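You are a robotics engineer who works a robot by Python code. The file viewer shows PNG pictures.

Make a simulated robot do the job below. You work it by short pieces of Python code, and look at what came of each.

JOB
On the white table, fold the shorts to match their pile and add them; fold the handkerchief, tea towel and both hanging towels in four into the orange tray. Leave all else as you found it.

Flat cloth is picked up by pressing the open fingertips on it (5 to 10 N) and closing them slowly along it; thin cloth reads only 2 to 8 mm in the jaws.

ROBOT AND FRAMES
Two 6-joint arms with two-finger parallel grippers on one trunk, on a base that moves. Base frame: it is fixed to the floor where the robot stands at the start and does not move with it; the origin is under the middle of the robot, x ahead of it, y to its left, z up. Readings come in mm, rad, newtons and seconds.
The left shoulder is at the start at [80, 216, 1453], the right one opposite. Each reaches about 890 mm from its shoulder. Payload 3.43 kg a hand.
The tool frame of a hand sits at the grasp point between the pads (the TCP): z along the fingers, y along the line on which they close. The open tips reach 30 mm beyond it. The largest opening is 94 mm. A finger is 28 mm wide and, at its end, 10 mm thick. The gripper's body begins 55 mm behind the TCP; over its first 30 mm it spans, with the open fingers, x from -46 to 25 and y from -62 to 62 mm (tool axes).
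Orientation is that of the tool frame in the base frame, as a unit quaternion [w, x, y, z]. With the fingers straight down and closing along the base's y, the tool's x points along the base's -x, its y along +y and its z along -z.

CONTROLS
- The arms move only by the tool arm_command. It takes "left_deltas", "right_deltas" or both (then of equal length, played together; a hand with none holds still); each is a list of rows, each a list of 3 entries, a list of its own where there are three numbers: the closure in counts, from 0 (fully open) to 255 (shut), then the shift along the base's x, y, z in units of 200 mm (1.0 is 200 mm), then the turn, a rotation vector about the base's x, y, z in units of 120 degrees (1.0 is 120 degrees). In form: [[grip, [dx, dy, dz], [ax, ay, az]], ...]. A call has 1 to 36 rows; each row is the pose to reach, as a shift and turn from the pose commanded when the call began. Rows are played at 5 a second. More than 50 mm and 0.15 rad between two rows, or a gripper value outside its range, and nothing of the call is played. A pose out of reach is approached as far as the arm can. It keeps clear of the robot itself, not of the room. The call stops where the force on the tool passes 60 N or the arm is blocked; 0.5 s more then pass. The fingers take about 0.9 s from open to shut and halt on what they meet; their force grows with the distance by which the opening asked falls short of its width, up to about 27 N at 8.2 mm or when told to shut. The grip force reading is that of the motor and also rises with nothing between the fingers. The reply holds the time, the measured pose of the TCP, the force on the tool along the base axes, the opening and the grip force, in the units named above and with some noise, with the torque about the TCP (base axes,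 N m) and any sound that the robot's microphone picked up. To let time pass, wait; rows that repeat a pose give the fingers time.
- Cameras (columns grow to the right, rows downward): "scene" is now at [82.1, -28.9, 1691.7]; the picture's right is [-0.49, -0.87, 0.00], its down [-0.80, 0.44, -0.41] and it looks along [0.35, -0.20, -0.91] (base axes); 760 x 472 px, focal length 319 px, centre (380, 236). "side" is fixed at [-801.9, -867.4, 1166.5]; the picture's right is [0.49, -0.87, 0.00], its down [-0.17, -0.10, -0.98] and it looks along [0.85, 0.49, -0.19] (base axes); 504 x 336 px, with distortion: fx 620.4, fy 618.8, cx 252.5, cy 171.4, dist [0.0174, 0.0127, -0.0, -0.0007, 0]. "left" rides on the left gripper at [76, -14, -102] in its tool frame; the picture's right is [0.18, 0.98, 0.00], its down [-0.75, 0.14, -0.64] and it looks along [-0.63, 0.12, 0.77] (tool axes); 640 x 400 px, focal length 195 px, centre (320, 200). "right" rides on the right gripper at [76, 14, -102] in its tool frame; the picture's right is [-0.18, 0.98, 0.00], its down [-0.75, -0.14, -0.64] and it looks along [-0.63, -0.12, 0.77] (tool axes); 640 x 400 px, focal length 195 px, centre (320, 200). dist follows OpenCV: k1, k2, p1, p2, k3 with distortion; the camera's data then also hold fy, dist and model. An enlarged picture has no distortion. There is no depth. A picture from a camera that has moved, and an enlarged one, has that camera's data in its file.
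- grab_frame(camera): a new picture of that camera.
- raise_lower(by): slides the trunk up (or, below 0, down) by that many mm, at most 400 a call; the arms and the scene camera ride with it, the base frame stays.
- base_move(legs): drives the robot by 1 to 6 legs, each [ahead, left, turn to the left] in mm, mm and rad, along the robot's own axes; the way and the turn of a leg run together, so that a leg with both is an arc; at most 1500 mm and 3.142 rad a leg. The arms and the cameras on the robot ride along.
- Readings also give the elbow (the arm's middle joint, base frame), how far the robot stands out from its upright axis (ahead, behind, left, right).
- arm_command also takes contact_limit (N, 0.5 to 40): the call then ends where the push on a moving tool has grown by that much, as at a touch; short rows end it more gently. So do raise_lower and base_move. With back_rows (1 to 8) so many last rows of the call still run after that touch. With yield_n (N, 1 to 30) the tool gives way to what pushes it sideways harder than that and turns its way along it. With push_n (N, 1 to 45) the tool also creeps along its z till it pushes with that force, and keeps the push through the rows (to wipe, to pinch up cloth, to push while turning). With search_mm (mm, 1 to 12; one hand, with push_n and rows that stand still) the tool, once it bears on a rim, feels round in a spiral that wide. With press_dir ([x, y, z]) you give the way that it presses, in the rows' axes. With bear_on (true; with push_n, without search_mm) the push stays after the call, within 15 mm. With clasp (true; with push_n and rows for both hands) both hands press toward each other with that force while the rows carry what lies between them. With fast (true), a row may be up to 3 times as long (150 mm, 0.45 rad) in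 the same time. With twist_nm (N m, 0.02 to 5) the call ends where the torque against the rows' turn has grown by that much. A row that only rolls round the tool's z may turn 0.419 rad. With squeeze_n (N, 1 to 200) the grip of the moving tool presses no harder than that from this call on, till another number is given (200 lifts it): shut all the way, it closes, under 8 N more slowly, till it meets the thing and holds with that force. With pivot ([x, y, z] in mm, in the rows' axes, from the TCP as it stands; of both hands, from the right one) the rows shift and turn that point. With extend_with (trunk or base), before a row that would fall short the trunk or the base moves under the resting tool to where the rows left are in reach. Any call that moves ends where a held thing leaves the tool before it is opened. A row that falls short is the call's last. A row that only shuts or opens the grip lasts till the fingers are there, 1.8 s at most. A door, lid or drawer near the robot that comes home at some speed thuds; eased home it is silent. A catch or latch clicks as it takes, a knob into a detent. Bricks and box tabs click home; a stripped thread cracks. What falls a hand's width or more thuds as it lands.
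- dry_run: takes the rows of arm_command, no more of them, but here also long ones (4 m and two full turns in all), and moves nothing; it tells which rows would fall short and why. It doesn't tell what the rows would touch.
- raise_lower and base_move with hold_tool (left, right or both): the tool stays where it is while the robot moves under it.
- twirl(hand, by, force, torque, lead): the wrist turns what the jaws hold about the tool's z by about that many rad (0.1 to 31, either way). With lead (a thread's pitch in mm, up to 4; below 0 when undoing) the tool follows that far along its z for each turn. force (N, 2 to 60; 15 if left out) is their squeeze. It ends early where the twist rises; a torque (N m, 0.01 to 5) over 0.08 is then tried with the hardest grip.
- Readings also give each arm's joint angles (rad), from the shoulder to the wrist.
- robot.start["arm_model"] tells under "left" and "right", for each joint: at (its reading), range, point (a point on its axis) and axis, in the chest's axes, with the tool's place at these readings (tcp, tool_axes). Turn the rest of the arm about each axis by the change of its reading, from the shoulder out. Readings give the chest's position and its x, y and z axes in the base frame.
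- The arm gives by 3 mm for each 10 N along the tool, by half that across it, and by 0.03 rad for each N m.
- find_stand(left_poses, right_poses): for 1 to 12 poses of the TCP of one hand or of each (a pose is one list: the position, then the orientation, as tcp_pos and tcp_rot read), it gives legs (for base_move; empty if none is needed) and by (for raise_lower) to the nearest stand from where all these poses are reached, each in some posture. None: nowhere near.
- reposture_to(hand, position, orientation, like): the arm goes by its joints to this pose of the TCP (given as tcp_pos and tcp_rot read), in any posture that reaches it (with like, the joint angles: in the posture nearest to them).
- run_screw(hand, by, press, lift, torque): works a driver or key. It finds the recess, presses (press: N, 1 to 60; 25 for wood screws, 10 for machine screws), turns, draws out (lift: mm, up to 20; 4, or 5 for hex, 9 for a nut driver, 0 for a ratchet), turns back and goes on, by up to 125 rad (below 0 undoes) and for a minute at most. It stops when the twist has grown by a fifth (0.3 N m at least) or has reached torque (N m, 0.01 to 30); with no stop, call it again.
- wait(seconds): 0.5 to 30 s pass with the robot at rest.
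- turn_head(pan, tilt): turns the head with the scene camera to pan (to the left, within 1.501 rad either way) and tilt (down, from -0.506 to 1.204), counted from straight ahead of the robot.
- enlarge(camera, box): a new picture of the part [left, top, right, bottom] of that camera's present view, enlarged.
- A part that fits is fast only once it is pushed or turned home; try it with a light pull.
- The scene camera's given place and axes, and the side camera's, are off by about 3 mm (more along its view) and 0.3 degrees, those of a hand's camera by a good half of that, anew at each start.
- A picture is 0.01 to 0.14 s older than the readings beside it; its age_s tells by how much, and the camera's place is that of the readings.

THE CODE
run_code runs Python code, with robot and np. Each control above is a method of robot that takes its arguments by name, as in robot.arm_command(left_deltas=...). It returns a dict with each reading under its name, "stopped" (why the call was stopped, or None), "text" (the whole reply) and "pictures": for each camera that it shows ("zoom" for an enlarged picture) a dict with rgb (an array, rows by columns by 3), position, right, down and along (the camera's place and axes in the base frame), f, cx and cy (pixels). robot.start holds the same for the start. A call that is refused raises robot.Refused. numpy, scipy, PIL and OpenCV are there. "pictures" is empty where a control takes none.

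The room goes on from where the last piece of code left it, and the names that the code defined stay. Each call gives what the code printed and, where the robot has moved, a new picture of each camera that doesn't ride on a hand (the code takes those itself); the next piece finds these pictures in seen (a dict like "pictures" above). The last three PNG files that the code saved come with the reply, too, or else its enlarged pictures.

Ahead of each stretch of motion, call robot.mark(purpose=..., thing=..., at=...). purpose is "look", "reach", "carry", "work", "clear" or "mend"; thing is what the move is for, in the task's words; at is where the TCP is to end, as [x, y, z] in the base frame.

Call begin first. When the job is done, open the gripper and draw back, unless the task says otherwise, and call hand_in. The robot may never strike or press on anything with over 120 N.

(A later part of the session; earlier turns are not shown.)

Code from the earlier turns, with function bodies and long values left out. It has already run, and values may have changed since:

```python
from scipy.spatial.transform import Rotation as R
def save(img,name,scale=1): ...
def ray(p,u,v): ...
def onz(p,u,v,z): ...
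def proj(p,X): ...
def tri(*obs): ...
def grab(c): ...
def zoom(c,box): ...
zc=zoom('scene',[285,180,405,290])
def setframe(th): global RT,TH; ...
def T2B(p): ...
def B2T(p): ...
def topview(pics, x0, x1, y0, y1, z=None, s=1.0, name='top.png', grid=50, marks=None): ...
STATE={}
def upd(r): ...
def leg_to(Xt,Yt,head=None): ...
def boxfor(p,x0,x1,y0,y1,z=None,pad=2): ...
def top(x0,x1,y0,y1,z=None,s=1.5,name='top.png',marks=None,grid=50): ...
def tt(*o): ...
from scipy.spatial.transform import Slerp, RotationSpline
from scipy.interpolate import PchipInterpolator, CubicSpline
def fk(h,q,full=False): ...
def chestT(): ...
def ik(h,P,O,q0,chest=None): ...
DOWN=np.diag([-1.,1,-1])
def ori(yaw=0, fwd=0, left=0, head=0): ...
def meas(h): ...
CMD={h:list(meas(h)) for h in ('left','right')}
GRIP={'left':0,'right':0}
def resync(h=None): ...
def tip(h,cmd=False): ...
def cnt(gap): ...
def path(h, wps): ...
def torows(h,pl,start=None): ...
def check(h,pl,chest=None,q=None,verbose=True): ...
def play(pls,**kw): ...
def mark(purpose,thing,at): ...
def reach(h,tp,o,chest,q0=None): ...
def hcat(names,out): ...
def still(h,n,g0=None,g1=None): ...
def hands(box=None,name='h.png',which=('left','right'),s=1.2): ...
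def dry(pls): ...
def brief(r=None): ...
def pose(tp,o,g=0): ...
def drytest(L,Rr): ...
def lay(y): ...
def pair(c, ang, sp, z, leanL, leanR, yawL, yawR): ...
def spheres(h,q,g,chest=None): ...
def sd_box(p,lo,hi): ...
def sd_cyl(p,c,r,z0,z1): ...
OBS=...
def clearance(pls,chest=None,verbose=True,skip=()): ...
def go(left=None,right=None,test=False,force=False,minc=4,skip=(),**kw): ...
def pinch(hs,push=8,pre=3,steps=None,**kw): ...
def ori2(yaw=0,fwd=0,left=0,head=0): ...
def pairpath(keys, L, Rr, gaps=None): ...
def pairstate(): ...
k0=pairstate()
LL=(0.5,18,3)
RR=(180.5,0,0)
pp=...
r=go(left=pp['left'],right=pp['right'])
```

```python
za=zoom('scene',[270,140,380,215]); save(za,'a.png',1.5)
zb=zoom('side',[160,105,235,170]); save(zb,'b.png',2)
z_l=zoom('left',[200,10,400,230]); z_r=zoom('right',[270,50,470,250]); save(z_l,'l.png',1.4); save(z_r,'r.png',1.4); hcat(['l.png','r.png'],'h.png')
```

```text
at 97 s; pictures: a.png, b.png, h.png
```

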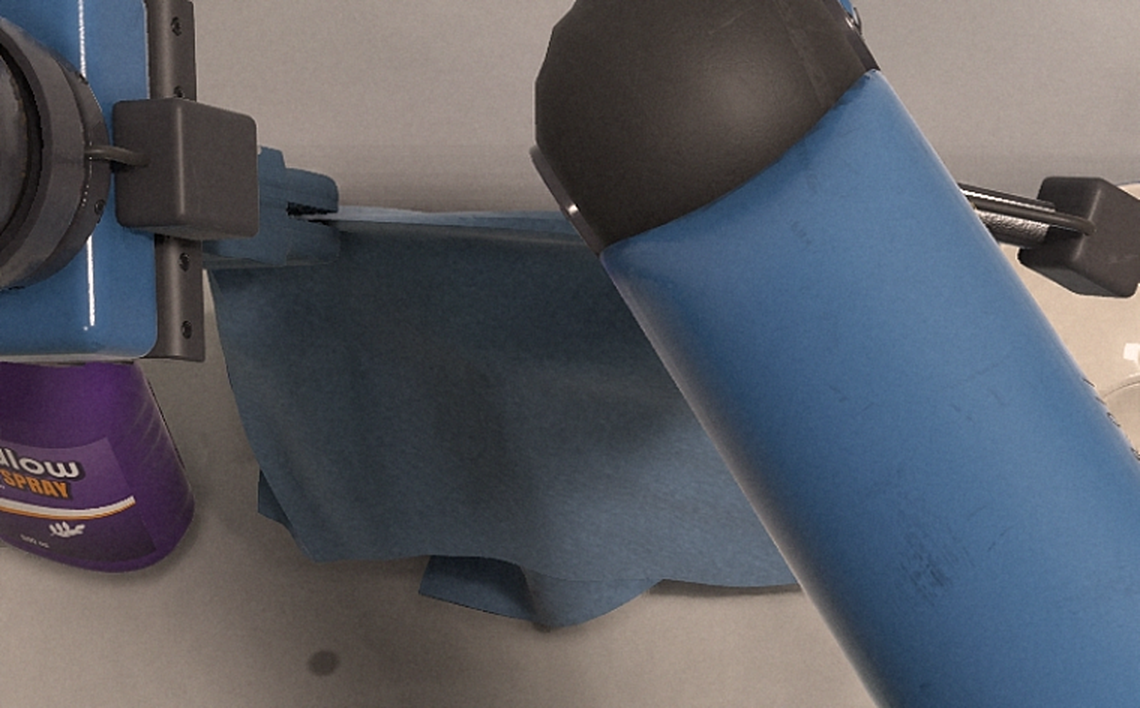

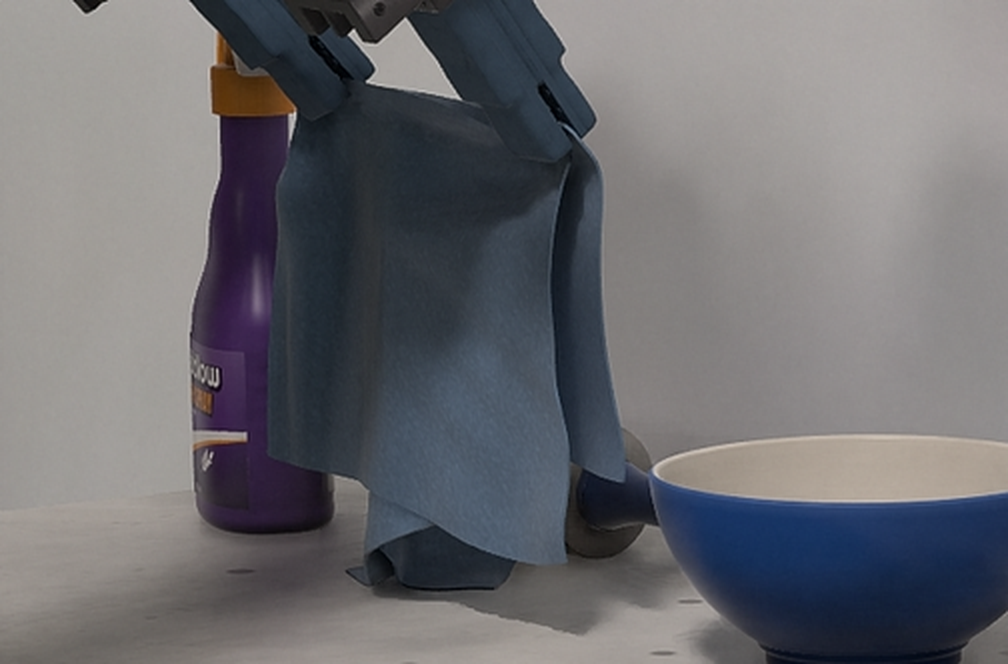

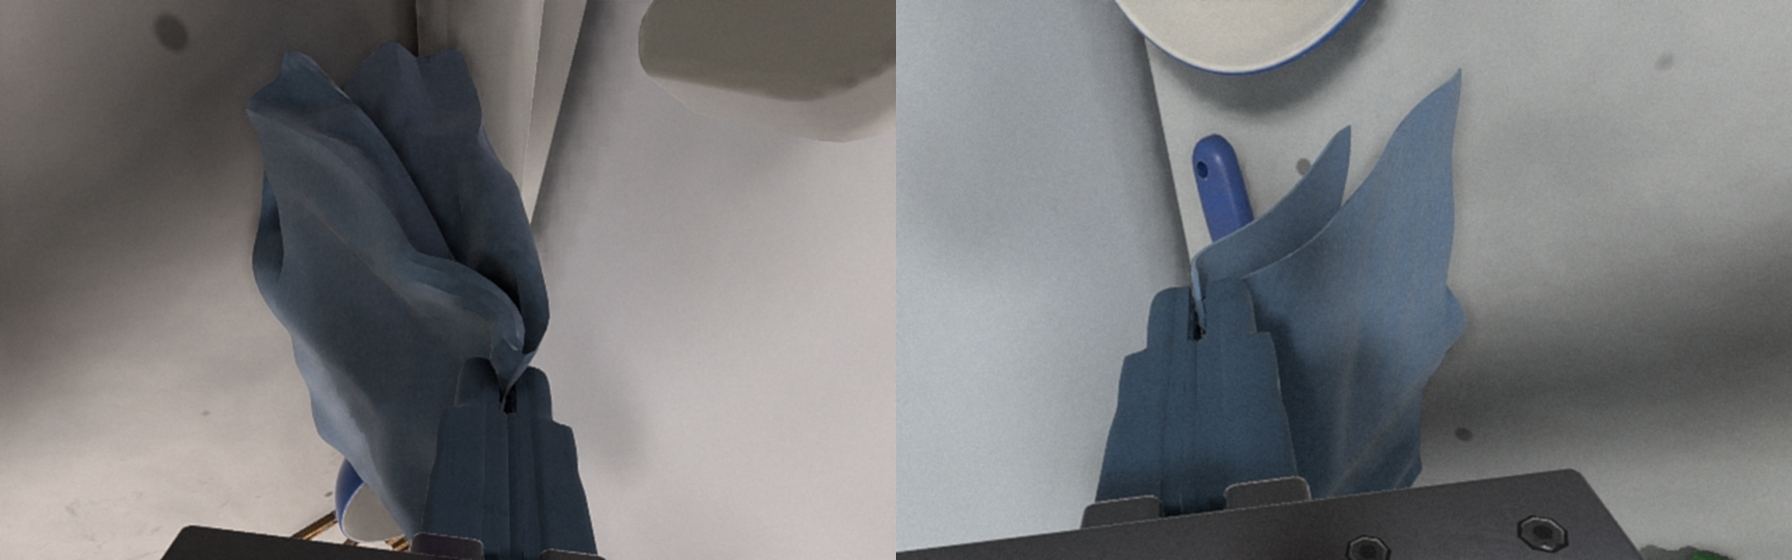

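```python
k=[0,815,862,922,90,k0[5]+2,36]
pp=pairpath([k,(2,790,862,897,90,k[5],36),(3,742,862,848,90,k[5],36),(3,688,862,783,90,k[5],36),(2,668,862,755,90,k[5],36)],LL,RR)
mark('carry','tea towel',[650,935,780])
r=go(left=pp['left'],right=pp['right'])
if r:
    mark('clear','tea towel',[560,930,880])
    r=go(left=[(3,[664,936,764],None,24),(3,[642,938,778],ori2(0.5,14,26,-90),30),(8,[520,900,900],ori(-40,25),50)],
         right=[(3,[664,788,761],None,24),(3,[640,786,770],ori2(180.5,0,26,-90),30),(8,[540,560,880],ori(60,10),50)])
    zt=top(560,900,660,1060,s=2.2)
```

```text
left rows 10 step 30 mm 0.000 rad, joint step 0.05 bad [] q end [0.26, 0.05, 0.0, 1.47, 0.54, -1.04, -2.08]
right rows 10 step 30 mm 0.000 rad, joint step 0.05 bad [] q end [-0.72, 0.34, 0.0, 1.1, -0.48, -0.99, -0.69]
clearance (mm,row,part) {'arms': (86, 0, 3, 3), 'l:pile': (6, 9, 5)}
t 99.5 stopped None | base [ 98.4 698.5] dh 0.004 chest z 1353.1
   left tip [668.  935.8 754.2] F [ 1.7 -1.   2.2] gap 2.9 gf 25.4 q [0.25, 0.05, 0.0, 1.46, 0.53, -1.03, -2.08]
   right tip [667.8 787.2 750.4] F [ 1.6  1.7 -0.1] gap 2.6 gf 11.5 q [-0.71, 0.33, 0.0, 1.1, -0.48, -0.97, -0.69]
left rows 14 step 31 mm 0.112 rad, joint step 0.16 bad [] q end [-0.06, -0.25, 0.0, 2.32, -0.03, -1.64, -0.64]
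right rows 14 step 53 mm 0.075 rad, joint step 0.13 bad [] q end [-0.23, -0.01, 0.0, 2.09, -0.04, -1.9, -0.83]
clearance (mm,row,part) {'arms': (76, 7, 3, 3), 'l:pile': (4, 1, 5)}
NOT MOVED
at 100 s; pictures: scene, side, top.png
```

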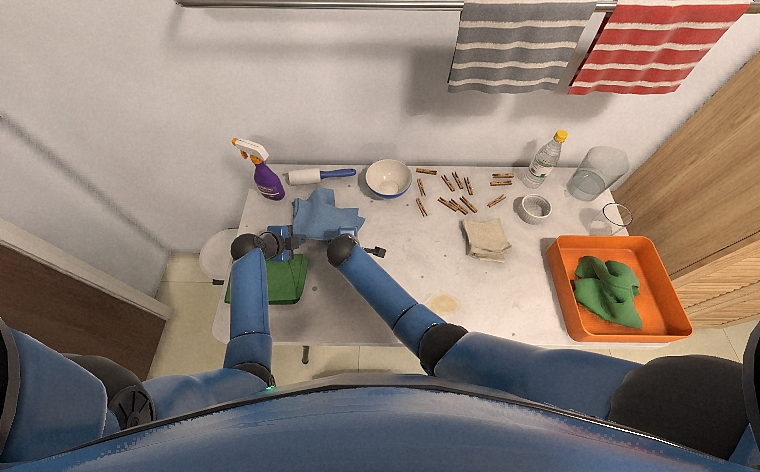

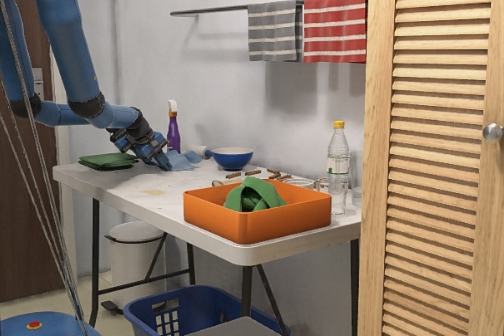

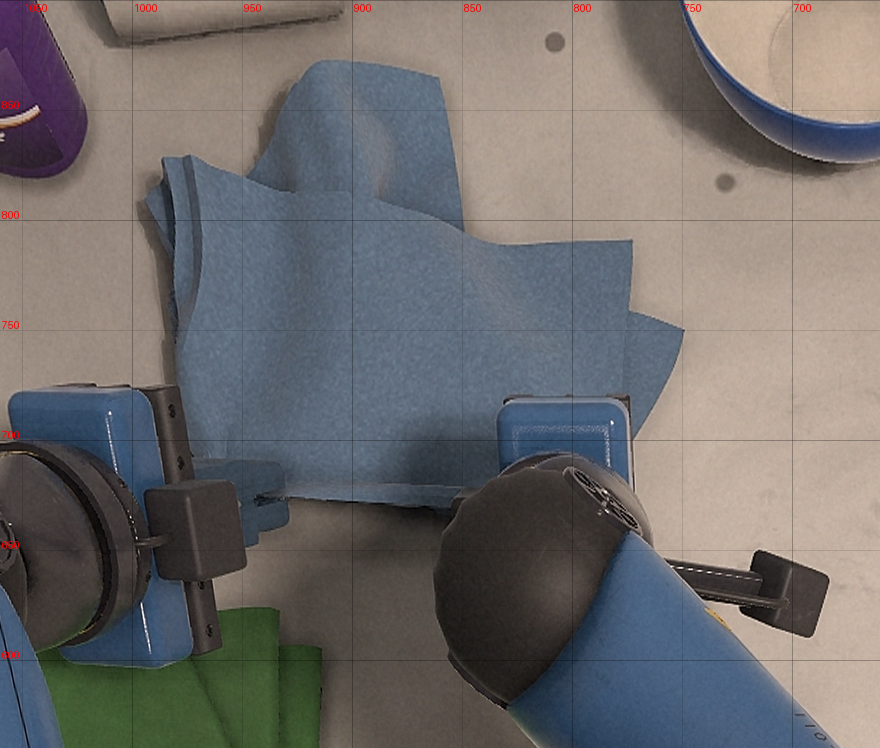

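```python
mark('clear','tea towel',[540,520,910])
r=go(left=[(3,[665,936,766],None,24),(3,[644,938,782],ori2(0.5,14,24,-90),30),(10,[520,900,900],ori(-40,25),50)],
     right=[(3,[664,788,761],None,24),(3,[640,786,770],ori2(180.5,0,26,-90),30),(10,[520,500,900],ori(50,14),50)])
if r:
    zs_a=zoom('scene',[560,245,660,340]); save(zs_a,'a.png',1.7)
    zs_b=zoom('side',[212,165,297,222]); save(zs_b,'b.png',2)
```

```text
left rows 16 step 24 mm 0.089 rad, joint step 0.13 bad [] q end [-0.06, -0.25, 0.0, 2.32, -0.03, -1.64, -0.64]
right rows 16 step 55 mm 0.074 rad, joint step 0.16 bad [] q end [-0.06, -0.11, 0.0, 2.25, -0.01, -1.89, -0.82]
clearance (mm,row,part) {'arms': (78, 7, 3, 3), 'l:pile': (5, 0, 5)}
NOT MOVED
at 101 s; pictures: scene, side
```

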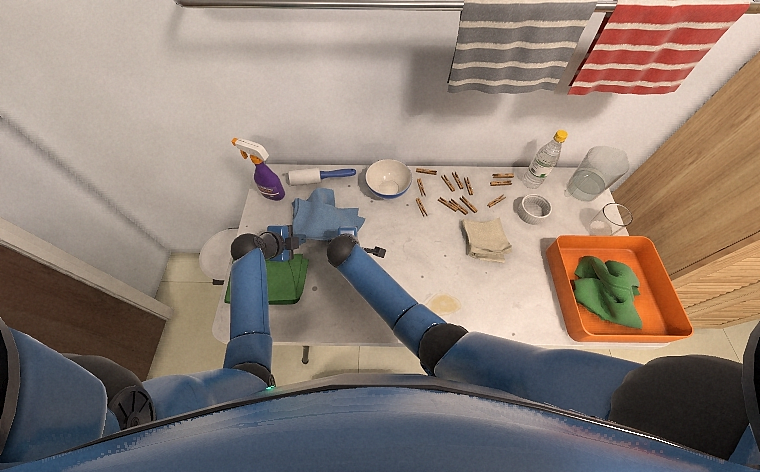

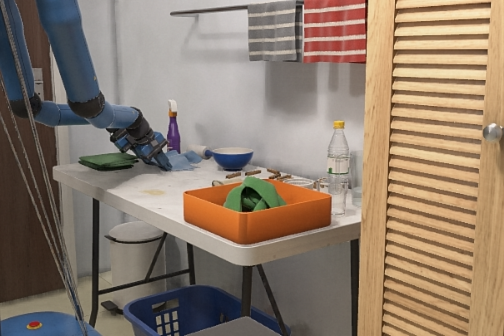

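```python
def resample(h,pl,N,n):
    P,O=CMD[h]; pl=[(P,O,GRIP[h])]+pl+[pl[-1]]*(n-len(pl)); ts=np.arange(n+1); t=np.linspace(0,n,N+1)[1:]
    pp=PchipInterpolator(ts,np.array([x[0] for x in pl]))(t); oo=Slerp(ts,R.from_matrix([x[1] for x in pl]))(np.clip(t,0,n)).as_matrix(); gg=np.interp(t,ts,[x[2] for x in pl])
    return list(zip(pp,oo,gg))
def worst(h,pl):
    P,O=CMD[h]; w=0
    for p,o,g in pl:
        w=max(w,np.linalg.norm(p-P)/48,np.linalg.norm(R.from_matrix(o@O.T).as_rotvec())/.145); P,O=p,o
    return w
def go(left=None,right=None,test=False,force=False,minc=3,skip=(),**kw):
    pls={h:(path(h,w) if len(w[0])==4 else w) for h,w in (('left',left),('right',right)) if w}
    n=max(len(v) for v in pls.values()); N=n; base=pls
    while max(worst(h,v) for h,v in pls.items())>1:
        N+=1; pls={h:resample(h,v,N,n) for h,v in base.items()}
    oks=[check(h,v)[0] for h,v in pls.items()]
    c=clearance(pls,skip=skip)
    d=dry(pls); short='fall short' in d['text']
    if short or test: print('DRY:',d['text'])
    if test: return None
    if (short or not all(oks) or c<minc) and not force:
        print('NOT MOVED'); return None
    r=play(pls,**kw); brief(r); return r
mark('clear','tea towel',[520,500,930])
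r=go(left=[(3,[665,936,766],None,24),(3,[644,938,782],ori2(0.5,14,24,-90),30),(10,[520,900,900],ori(-40,25),50)],
     right=[(3,[664,788,761],None,24),(3,[640,786,770],ori2(180.5,0,26,-90),30),(10,[520,500,900],ori(50,14),50)])
if r:
    zs_a=zoom('scene',[560,245,660,340]); save(zs_a,'a.png',1.7)
    zs_b=zoom('side',[212,165,297,222]); save(zs_b,'b.png',2)
```

```text
left rows 19 step 20 mm 0.075 rad, joint step 0.11 bad [] q end [-0.06, -0.25, 0.0, 2.32, -0.03, -1.64, -0.64]
right rows 19 step 46 mm 0.062 rad, joint step 0.14 bad [] q end [-0.06, -0.11, 0.0, 2.25, -0.01, -1.89, -0.82]
clearance (mm,row,part) {'arms': (78, 8, 3, 3), 'l:pile': (5, 0, 5)}
t 105.8 stopped None | base [ 98.4 698.5] dh 0.004 chest z 1353.0
   left tip [519.2 900.5 895.6] F [ 1.  -0.  -1.4] gap 48.5 gf 0.0 q [-0.07, -0.25, 0.0, 2.31, -0.03, -1.63, -0.64]
   right tip [519.  498.8 895.9] F [ 2.2 -0.4 -1.4] gap 48.5 gf 0.1 q [-0.04, -0.13, 0.0, 2.25, -0.0, -1.87, -0.83]
at 106 s; pictures: scene, side, a.png, b.png
```

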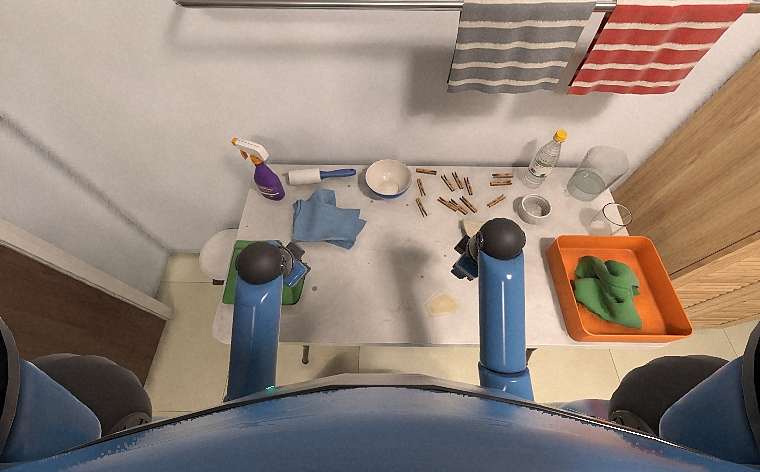

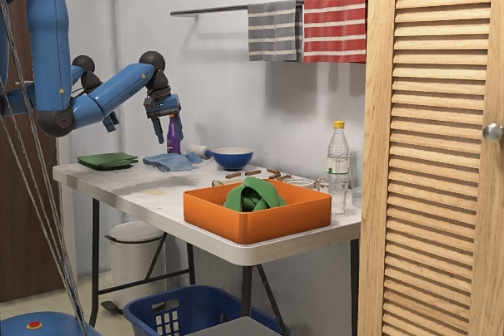

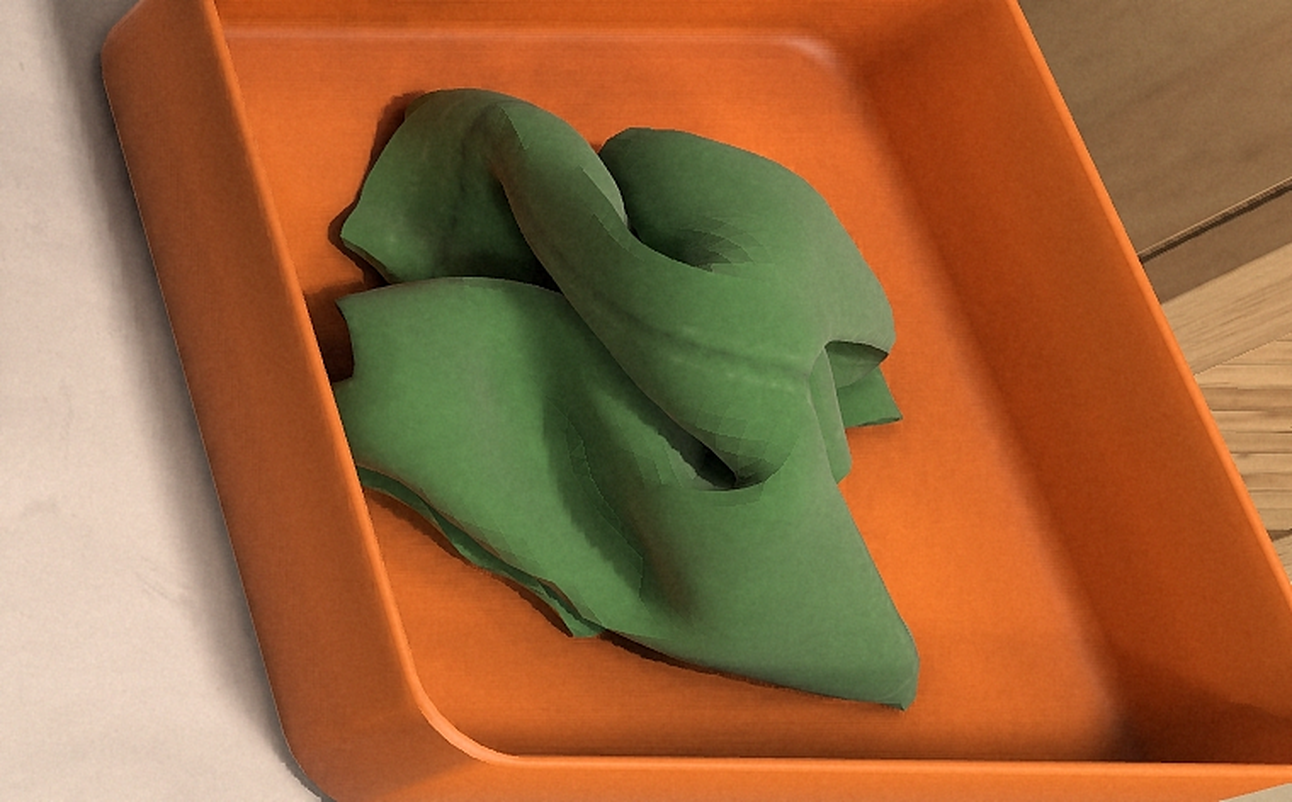

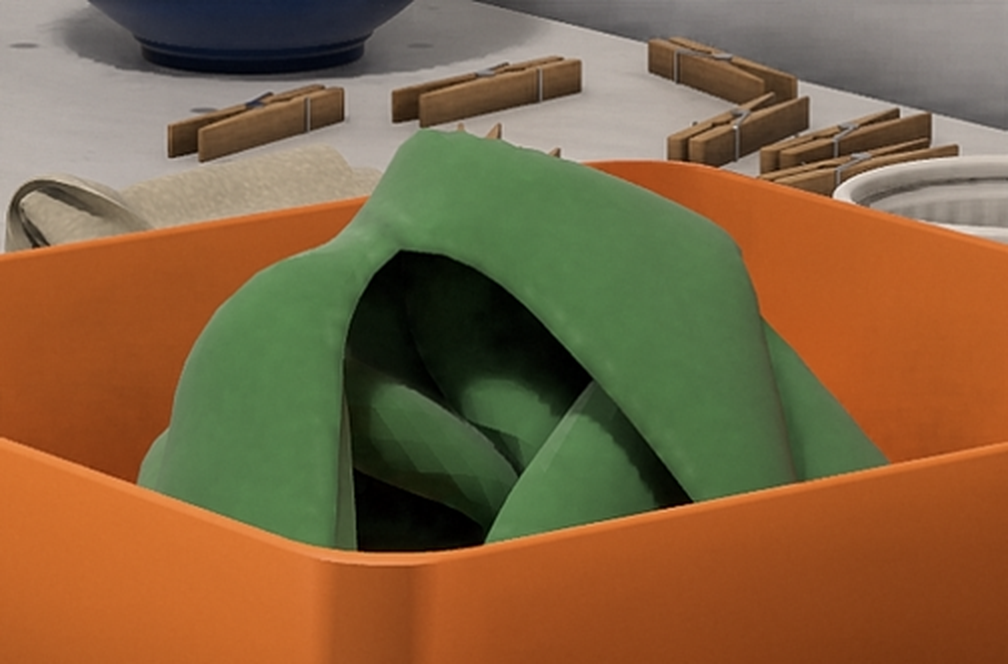

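```python
mark('reach','shorts',[600,190,900])
r=go(right=[(10,[610,190,880],ori(20,8,-12),60)])
if r:
    hp=hands(which=['right'],s=1.8)
    zs_c=zoom('right',[130,0,430,190]); save(zs_c,'a.png',2)
```

```text
right rows 10 step 32 mm 0.055 rad, joint step 0.10 bad [] q end [0.55, 0.35, 0.0, 1.6, -0.11, -1.72, -0.93]
clearance (mm,row,part) {'arms': (284, 0, 3, 3)}
t 108.4 stopped None | base [ 98.4 698.5] dh 0.004 chest z 1353.0
   left tip [519.9 901.5 895.6] F [-1.  -1.1 -1.1] gap 48.5 gf 0.1 q [-0.06, -0.25, 0.0, 2.31, -0.03, -1.63, -0.64]
   right tip [609.6 188.8 875.4] F [-0.3  1.1 -0.9] gap 60.5 gf 0.0 q [0.56, 0.35, 0.0, 1.59, -0.1, -1.7, -0.93]
at 108 s; pictures: scene, side, h.png, a.png
```

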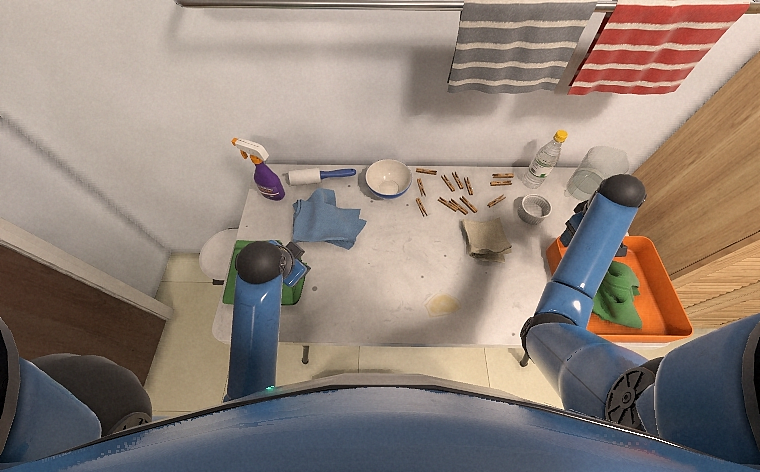

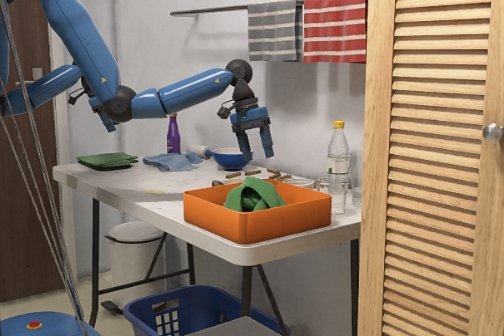

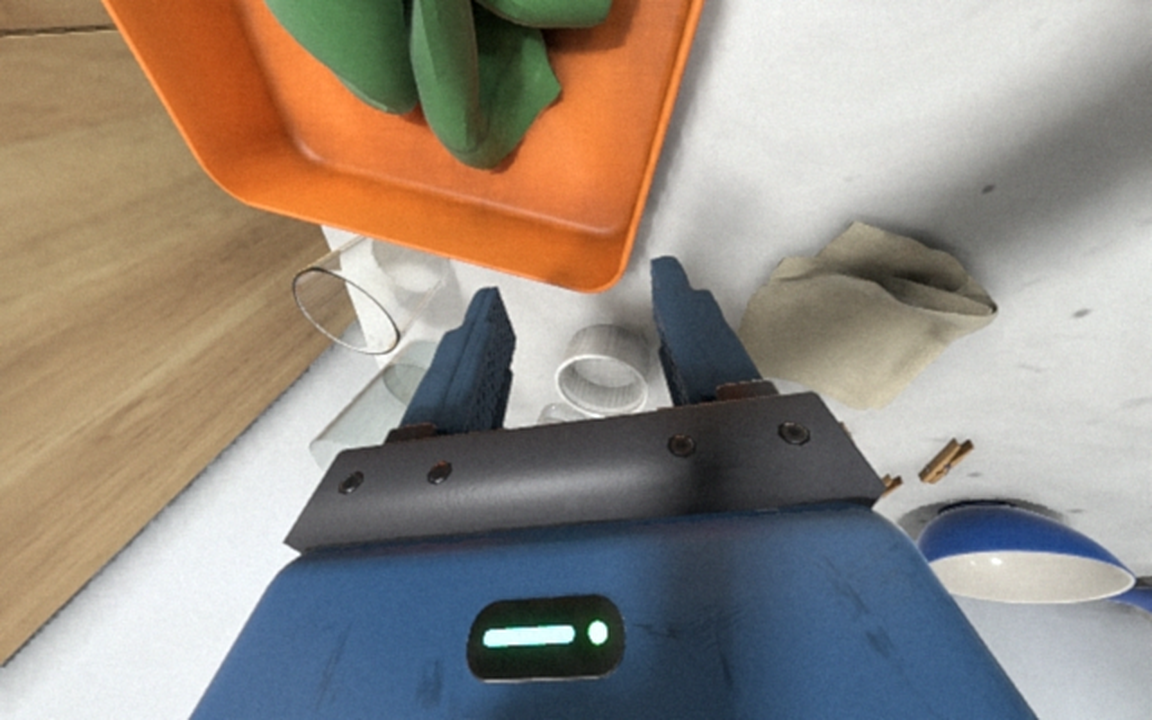

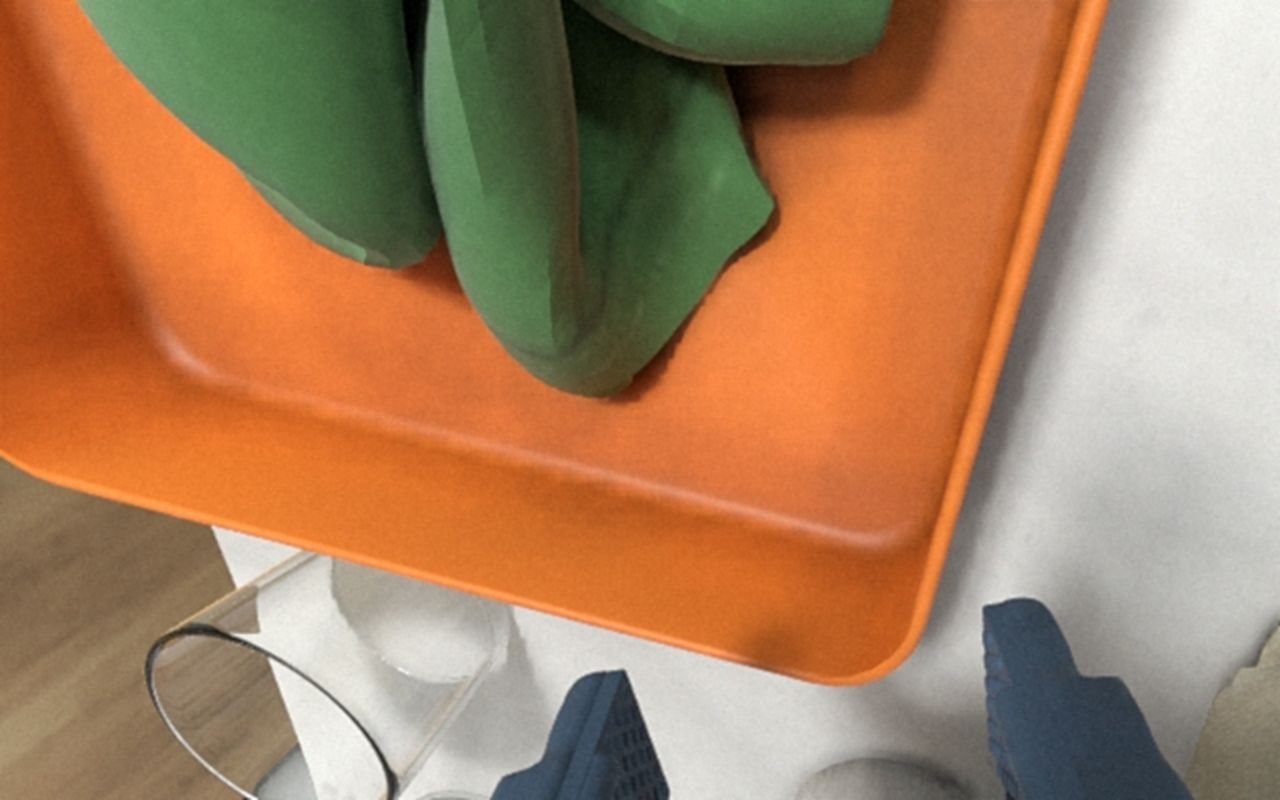

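```python
print('corner',tt((zs_c,775/2,205/2),(zs_a,343/1.7,235/1.7),(zc,428/1.5,286/1.5)))
print('other flap corner',tt((zs_a,338/1.7,300/1.7),(zs_c,885/2,45/2)))
for nm,(u,v) in {'corner':(775,205),'bend':(615,395),'side':(725,70),'foldL':(580,250),'foldtop':(575,80),'flapedge':(740,65)}.items():
    print(nm,[B2T(onz(zs_c,u/2,v/2,z)) for z in (748,760,790)])
print('ridge top',tt((zs_a,500/1.7,105/1.7),(zs_c,552/2,345/2)))
_=topview([hp['right'],zs_c],480,660,20,230,z=750,s=4,name='top.png',grid=25)
```

```text
corner (array([561.7, 144.6, 750.5]), [0.4, 0.8, 0.6])
other flap corner (array([527.9, 169.3, 774.9]), [0.6, 0.6])
corner [array([562.3, 144.3, 748. ]), array([560.1, 147.2, 760. ]), array([554.4, 154.3, 790. ])]
bend [array([616.5, 100.8, 748. ]), array([611.7, 105.7, 760. ]), array([599.5, 118.2, 790. ])]
side [array([539.8, 129.7, 748. ]), array([538.6, 133.3, 760. ]), array([535.7, 142.2, 790. ])]
foldL [array([581.7,  92. , 748. ]), array([578.5,  97.4, 760. ]), array([570.5, 110.8, 790. ])]
foldtop [array([547.4,  92.9, 748. ]), array([545.9,  98.3, 760. ]), array([542.1, 111.6, 790. ])]
flapedge [array([538.4, 133.2, 748. ]), array([537.3, 136.6, 760. ]), array([534.6, 145.1, 790. ])]
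ridge top (array([594.6,  98.5, 782.1]), [0.1, 0.1])
at 108 s; pictures: top.png
```

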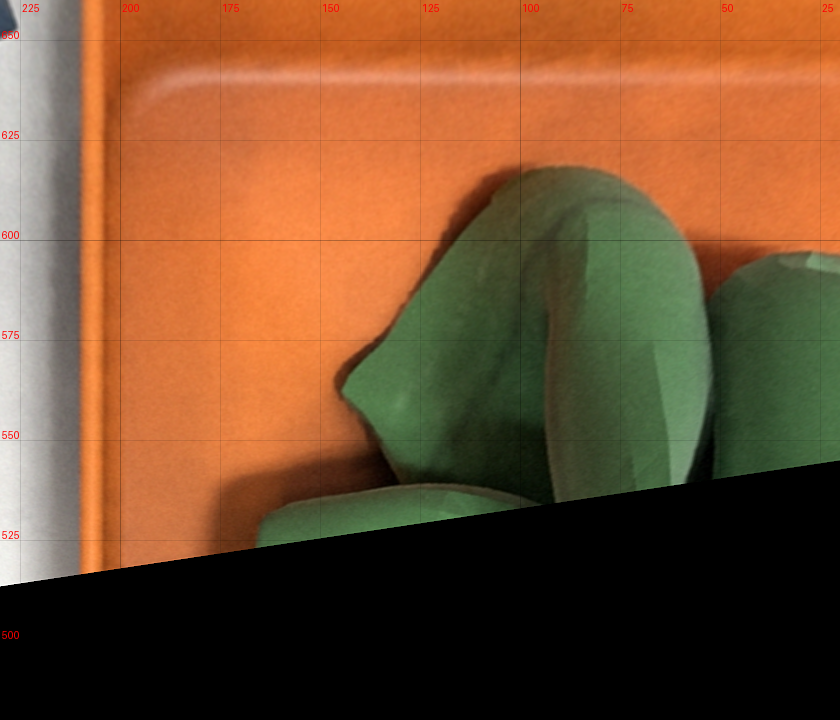

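```python
mark('reach','shorts',[572,129,778])
r=go(right=[(7,[582,135,835],ori(80,1,-2),50),(3,[574,129,785],ori(90,0,0),50),(3,[572,129,756],ori(90,0,0),50)])
if r:
    hp=hands(which=['right'],s=1.2,name='h0.png')
    pinch(['right'],pre=5,steps=[33,17],squeeze_n=27)
    hp=hands([160,40,480,240],which=['right'],s=1.5)
```

```text
right rows 14 step 18 mm 0.142 rad, joint step 0.17 bad [] q end [0.74, 0.54, 0.0, 0.93, -0.0, -1.47, -2.31]
clearance (mm,row,part) {'arms': (339, 0, 0, 0), 'r:tray': (23, 10, 5)}
t 112.2 stopped None | base [ 98.3 698.6] dh 0.004 chest z 1353.0
   left tip [520.3 901.3 895.6] F [-1.2 -1.1 -0.9] gap 48.5 gf 0.1 q [-0.06, -0.25, 0.0, 2.31, -0.03, -1.63, -0.64]
   right tip [571.5 127.9 751.3] F [ 0.4 -0.8  1.2] gap 49.9 gf 0.1 q [0.74, 0.55, 0.0, 0.9, -0.0, -1.45, -2.31]
t 120.0 stopped None | base [ 98.3 698.6] dh 0.004 chest z 1353.1
   left tip [519.2 902.  896. ] F [-1.3 -0.1 -0.2] gap 48.5 gf 0.0 q [-0.06, -0.25, 0.0, 2.31, -0.03, -1.63, -0.64]
   right tip [570.9 126.7 746.6] F [-2.7 -3.2  8.3] gap 5.5 gf 5.2 q [0.74, 0.56, 0.0, 0.86, -0.01, -1.42, -2.3]
at 120 s; pictures: scene, side, h0.png, h.png
```

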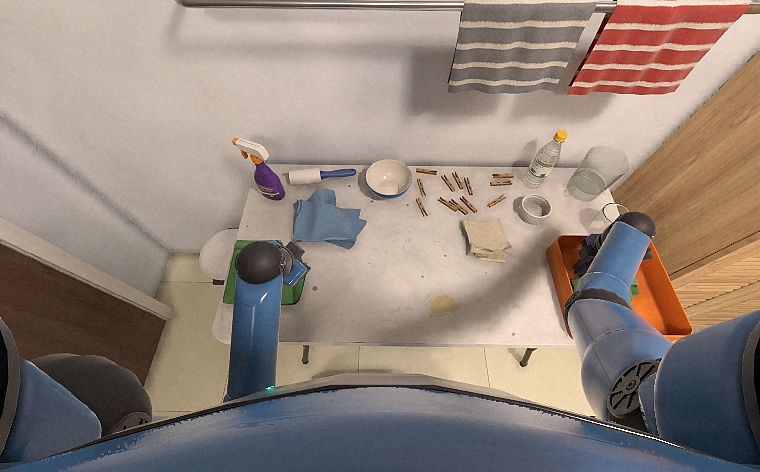

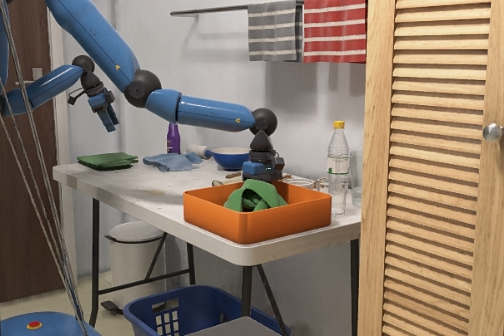

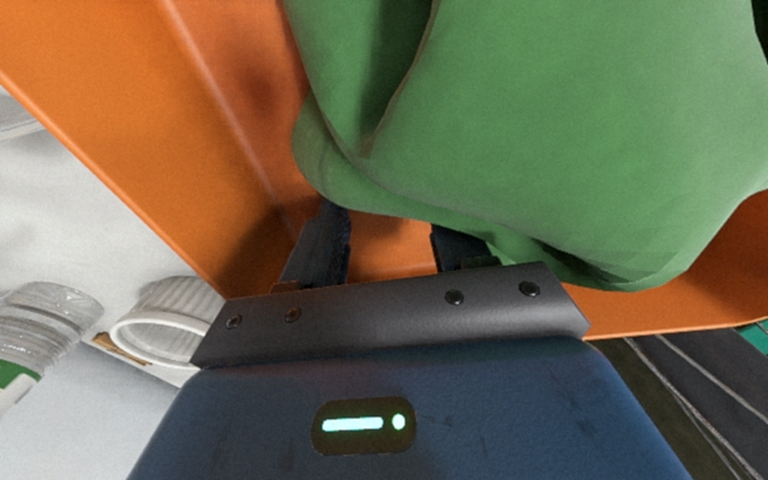

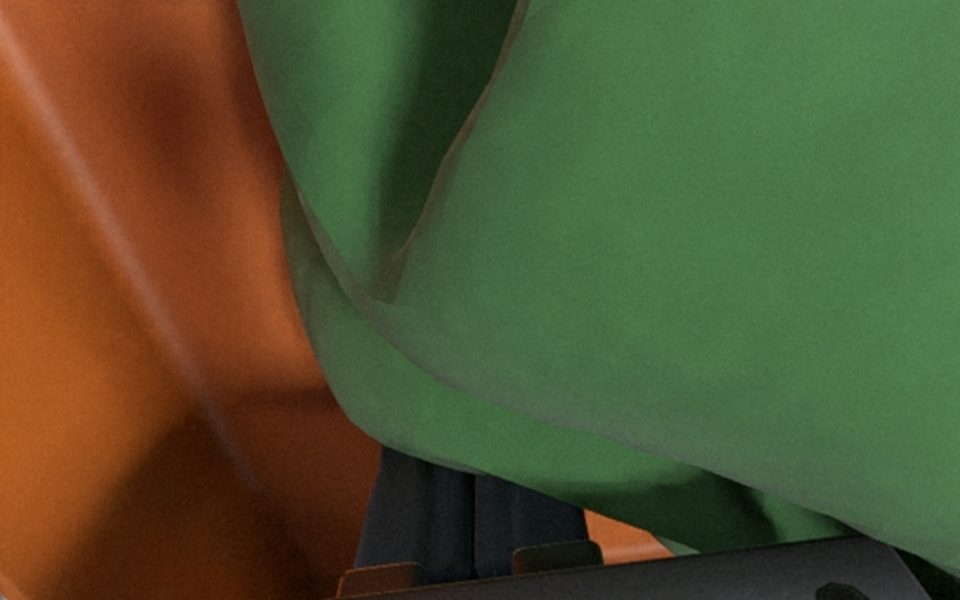

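```python
mark('carry','shorts',[560,150,900])
r=go(right=[(2,[571,128,754],None,None),(6,[560,135,850],ori(90,4,0),None)])
if r:
    hp=hands(which=['right'],s=1.2)
    save(zoom('side',[190,120,340,220]),'s.png',2)
```

```text
right rows 8 step 24 mm 0.013 rad, joint step 0.09 bad [] q end [0.76, 0.44, 0.0, 1.38, 0.05, -1.77, -2.32]
clearance (mm,row,part) {'arms': (351, 7, 0, 0), 'r:tray': (24, 0, 3)}
t 122.1 stopped None | base [ 98.3 698.6] dh 0.004 chest z 1353.0
   left tip [520.3 901.4 895.7] F [-1.2  0.9 -0.7] gap 48.5 gf 0.1 q [-0.06, -0.25, 0.0, 2.31, -0.03, -1.63, -0.64]
   right tip [560.3 136.5 845.9] F [ 1.7  1.3 -2.6] gap 2.9 gf 27.1 q [0.77, 0.44, 0.0, 1.37, 0.06, -1.77, -2.33]
at 122 s; pictures: scene, side, h.png, s.png
```

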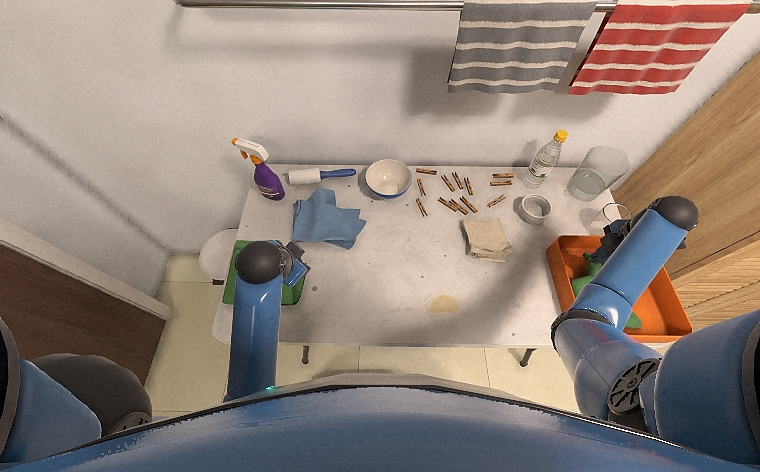

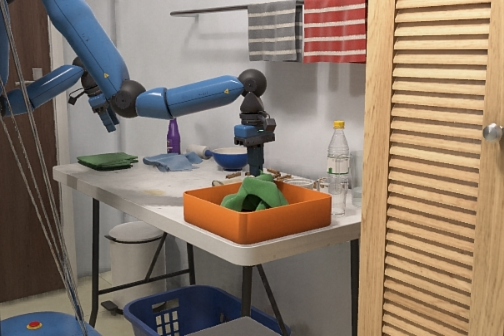

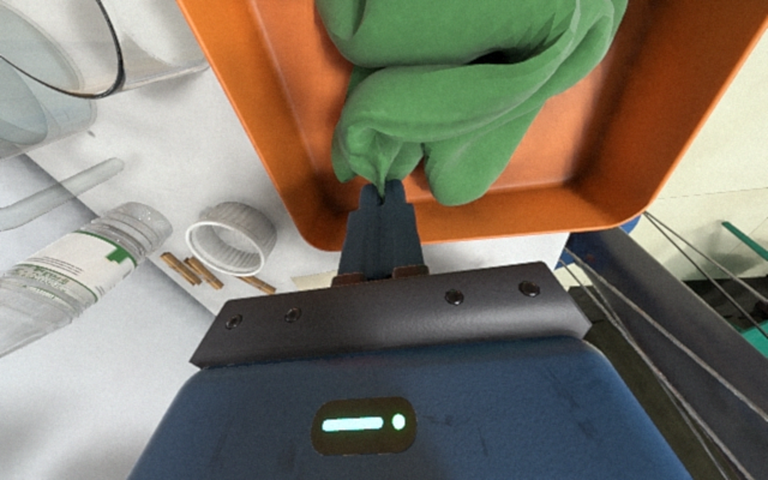

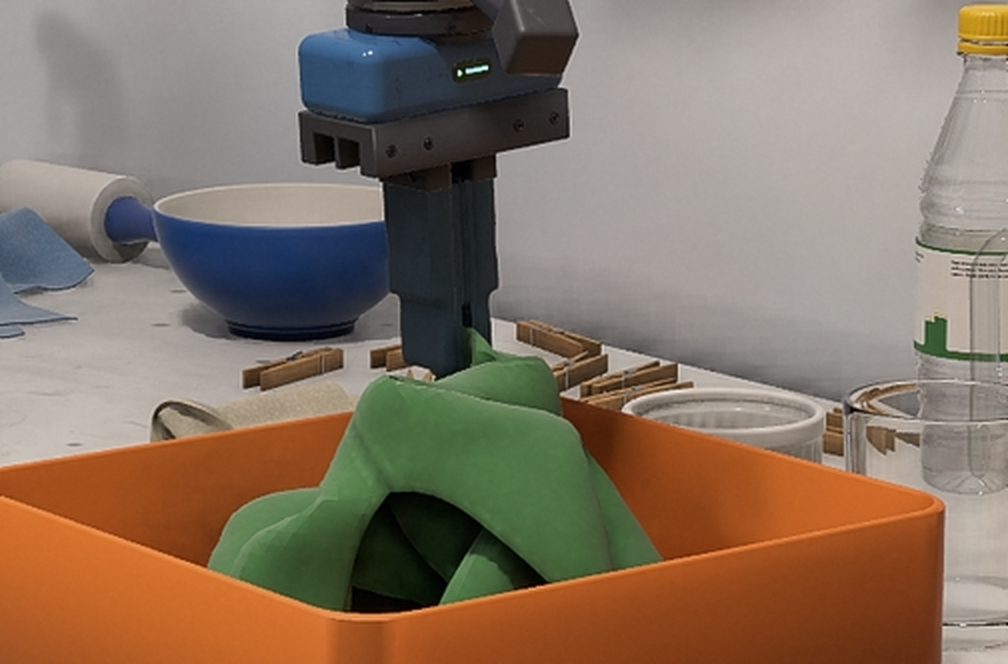

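```python
mark('carry','shorts',[540,540,1300])
w=[(7,[535,130,1060],ori(55,22,-18),None),(8,[530,160,1300],ori(10,52,-35),None),(4,[535,260,1330],ori(-20,62,-22),None),(9,[560,560,1290],ori(-80,68,0),None)]
r=go(right=w)
if r:
    hp=hands()
    save(zoom('side',[60,0,330,180]),'s.png',2)
```

```text
right rows 34 step 33 mm 0.145 rad, joint step 0.21 bad [(8, 1, np.float64(0.03)), (9, 2, np.float64(0.05)), (10, 2, np.float64(0.07)), (11, 3, np.float64(0.09)), (12, 3, np.float64(0.1)), (13, 3, np.float64(0.11)), (14, 3, np.float64(0.11)), (15, 3, np.float64(0.11)), (16, 3, np.float64(0.1)), (17, 2, np.float64(0.08)), (18, 5, np.float64(0.09)), (19, 8, np.float64(0.13)), (20, 11, np.float64(0.18)), (21, 13, np.float64(0.24)), (22, 16, np.float64(0.29)), (23, 18, np.float64(0.35)), (24, 20, np.float64(0.41)), (25, 22, np.float64(0.46)), (26, 24, np.float64(0.51)), (27, 26, np.float64(0.55)), (28, 28, np.float64(0.6)), (29, 31, np.float64(0.64)), (30, 33, np.float64(0.68)), (31, 36, np.float64(0.71)), (32, 38, np.float64(0.73)), (33, 41, np.float64(0.74))] q end [0.26, 0.58, 0.0, 2.55, 1.05, -1.99, 1.71]
clearance (mm,row,part) {'arms': (334, 33, 0, 0)}
DRY: right hand would fall short: row 10, 11, 12, 13, 14, 15, 16, 17, 18, 19, 20, 21, 22, 23, 24, 25, 26, 27, 28, 29, 30, 31, 32, 33, 34 (row 10: joint 5 at its end (1 is at the shoulder); short by 11.0 mm and 0.035 rad; no clear posture reaches the last pose from here; it does with the base -100.0 mm ahead and 0.0 to the left; with extend_with the robot looks for a place from which the rows are in reach)
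NOT MOVED
at 122 s; pictures: scene, side
```

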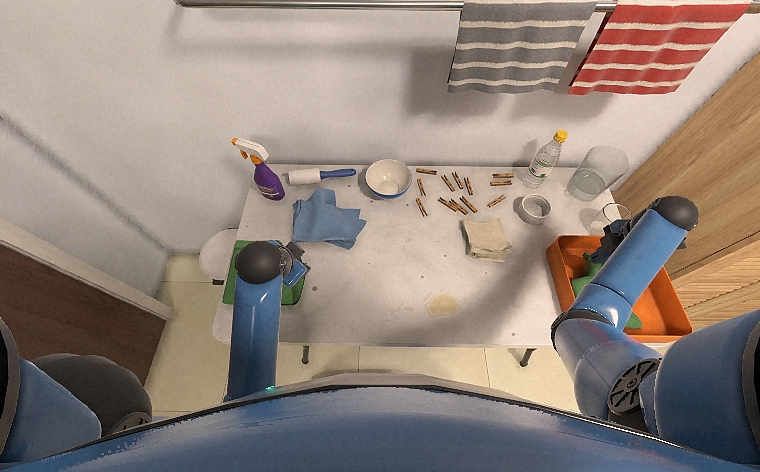

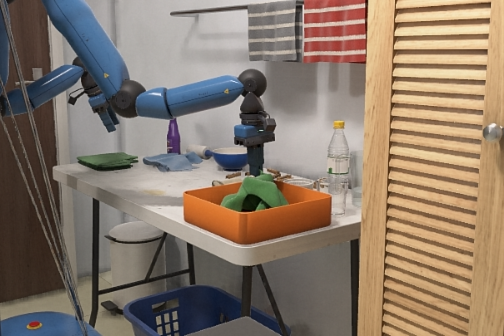

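```python
def feas(h,tp,o,chest,q0=None):
    q,ep,er=reach(h,tp,o,chest,q0); return ep<=1 and er<=.01
for ch in [(98,700,1500),(40,700,1450),(40,700,1500),(0,700,1450),(-50,700,1450)]:
    out=[]
    for tp in [(560,560,1250),(640,560,1250),(560,560,1120),(640,560,1120)]:
        out.append([t for t in (20,30,40,50,60,70,80,90) if feas('right',tp,ori(-90,t),ch)])
    print(ch,out)
    print('    tray top',[(a,b) for a,b in [(30,-30),(40,-40),(50,-50),(30,-55),(60,-55)] if feas('right',(530,140,1310),ori(0,a,b),ch)])
```

```text
(98, 700, 1500) [[90], [40, 50, 60, 70, 80, 90], [30, 40, 50, 60, 70, 80, 90], [20, 30, 40, 50, 60, 70, 80, 90]]
    tray top [(40, -40), (50, -50), (30, -55), (60, -55)]
(40, 700, 1450) [[50, 80, 90], [50, 60, 70, 80, 90], [30, 40, 50, 60, 70, 80, 90], [30, 40, 50, 60, 70, 80, 90]]
    tray top [(40, -40), (50, -50), (30, -55), (60, -55)]
(40, 700, 1500) [[50, 60, 70, 80, 90], [40, 50, 60, 70, 80, 90], [20, 30, 40, 50, 60, 70, 80, 90], [20, 30, 40, 50, 60, 70, 80, 90]]
    tray top [(30, -30), (40, -40), (50, -50), (30, -55), (60, -55)]
(0, 700, 1450) [[50, 60, 70, 80, 90], [40, 50, 60, 70, 80, 90], [30, 40, 50, 60, 70, 80, 90], [20, 30, 40, 50, 60, 70, 80, 90]]
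    tray top [(40, -40), (50, -50), (30, -55), (60, -55)]
(-50, 700, 1450) [[50, 60, 70, 80, 90], [30, 40, 50, 60, 70, 80, 90], [20, 30, 40, 50, 60, 70, 80, 90], [20, 30, 40, 50, 60, 70, 80, 90]]
    tray top [(30, -30), (40, -40), (50, -50), (30, -55), (60, -55)]
at 122 s; pictures: none, as the robot has not moved
```

```python
mark('carry','shorts',[580,560,1290])
r=upd(robot.raise_lower(by=100)); r=upd(robot.base_move(legs=[leg_to(40,700)])); resync(); brief(r)
w=[(5,[515,130,1100],ori(60,20,-20),None),(6,[530,150,1305],ori(20,43,-42),None),(4,[550,270,1325],ori(-15,54,-28),None),(9,[600,560,1275],ori(-80,60,0),None)]
r=go(right=w)
if r:
    hp=hands()
    save(zoom('side',[60,0,330,180]),'s.png',2)
```

```text
t 125.5 stopped None | base [ 41. 702.] dh 0.001 chest z 1452.6
   left tip [458.1 901.5 997.2] F [ 1.3 -2.   0.6] gap 48.5 gf 0.1 q [-0.07, -0.25, 0.0, 2.31, -0.03, -1.63, -0.64]
   right tip [496.6 136.7 947.7] F [ 2.   0.2 -1.3] gap 2.9 gf 27.1 q [0.77, 0.44, 0.0, 1.38, 0.06, -1.76, -2.33]
right rows 34 step 29 mm 0.141 rad, joint step 0.16 bad [(25, 4, np.float64(0.02)), (26, 4, np.float64(0.02))] q end [-0.26, 0.27, 0.0, 2.47, -0.22, -1.71, 1.5]
clearance (mm,row,part) {'arms': (255, 33, 2, 4)}
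NOT MOVED
at 127 s; pictures: scene, side
```

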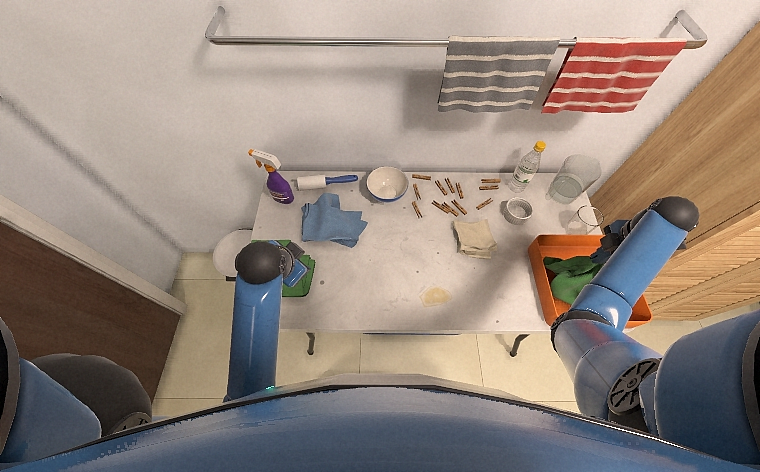

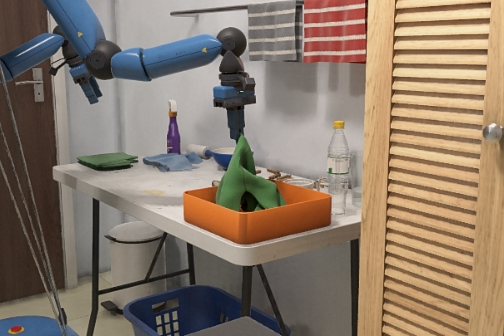

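```python
r=go(right=[(5,[515,130,1100],ori(60,20,-20),None),(7,[540,140,1315],ori(20,44,-42),None)])
if r:
    save(zoom('side',[120,0,420,250]),'s.png',2.2)
```

```text
right rows 12 step 30 mm 0.135 rad, joint step 0.14 bad [] q end [0.64, 0.47, 0.0, 2.31, -0.11, -1.72, -1.07]
clearance (mm,row,part) {'arms': (343, 4, 0, 0)}
t 129.8 stopped None | base [ 40.8 702. ] dh 0.001 chest z 1452.5
   left tip [462.5 901.3 995.2] F [-0.3  0.5 -0.2] gap 48.5 gf 0.0 q [-0.07, -0.25, 0.0, 2.31, -0.03, -1.63, -0.64]
   right tip [ 543.8  139.5 1312.3] F [ 0.5 -0.4 -5.1] gap 2.9 gf 27.1 q [0.65, 0.46, 0.0, 2.32, -0.09, -1.72, -1.07]
at 130 s; pictures: scene, side, s.png
```

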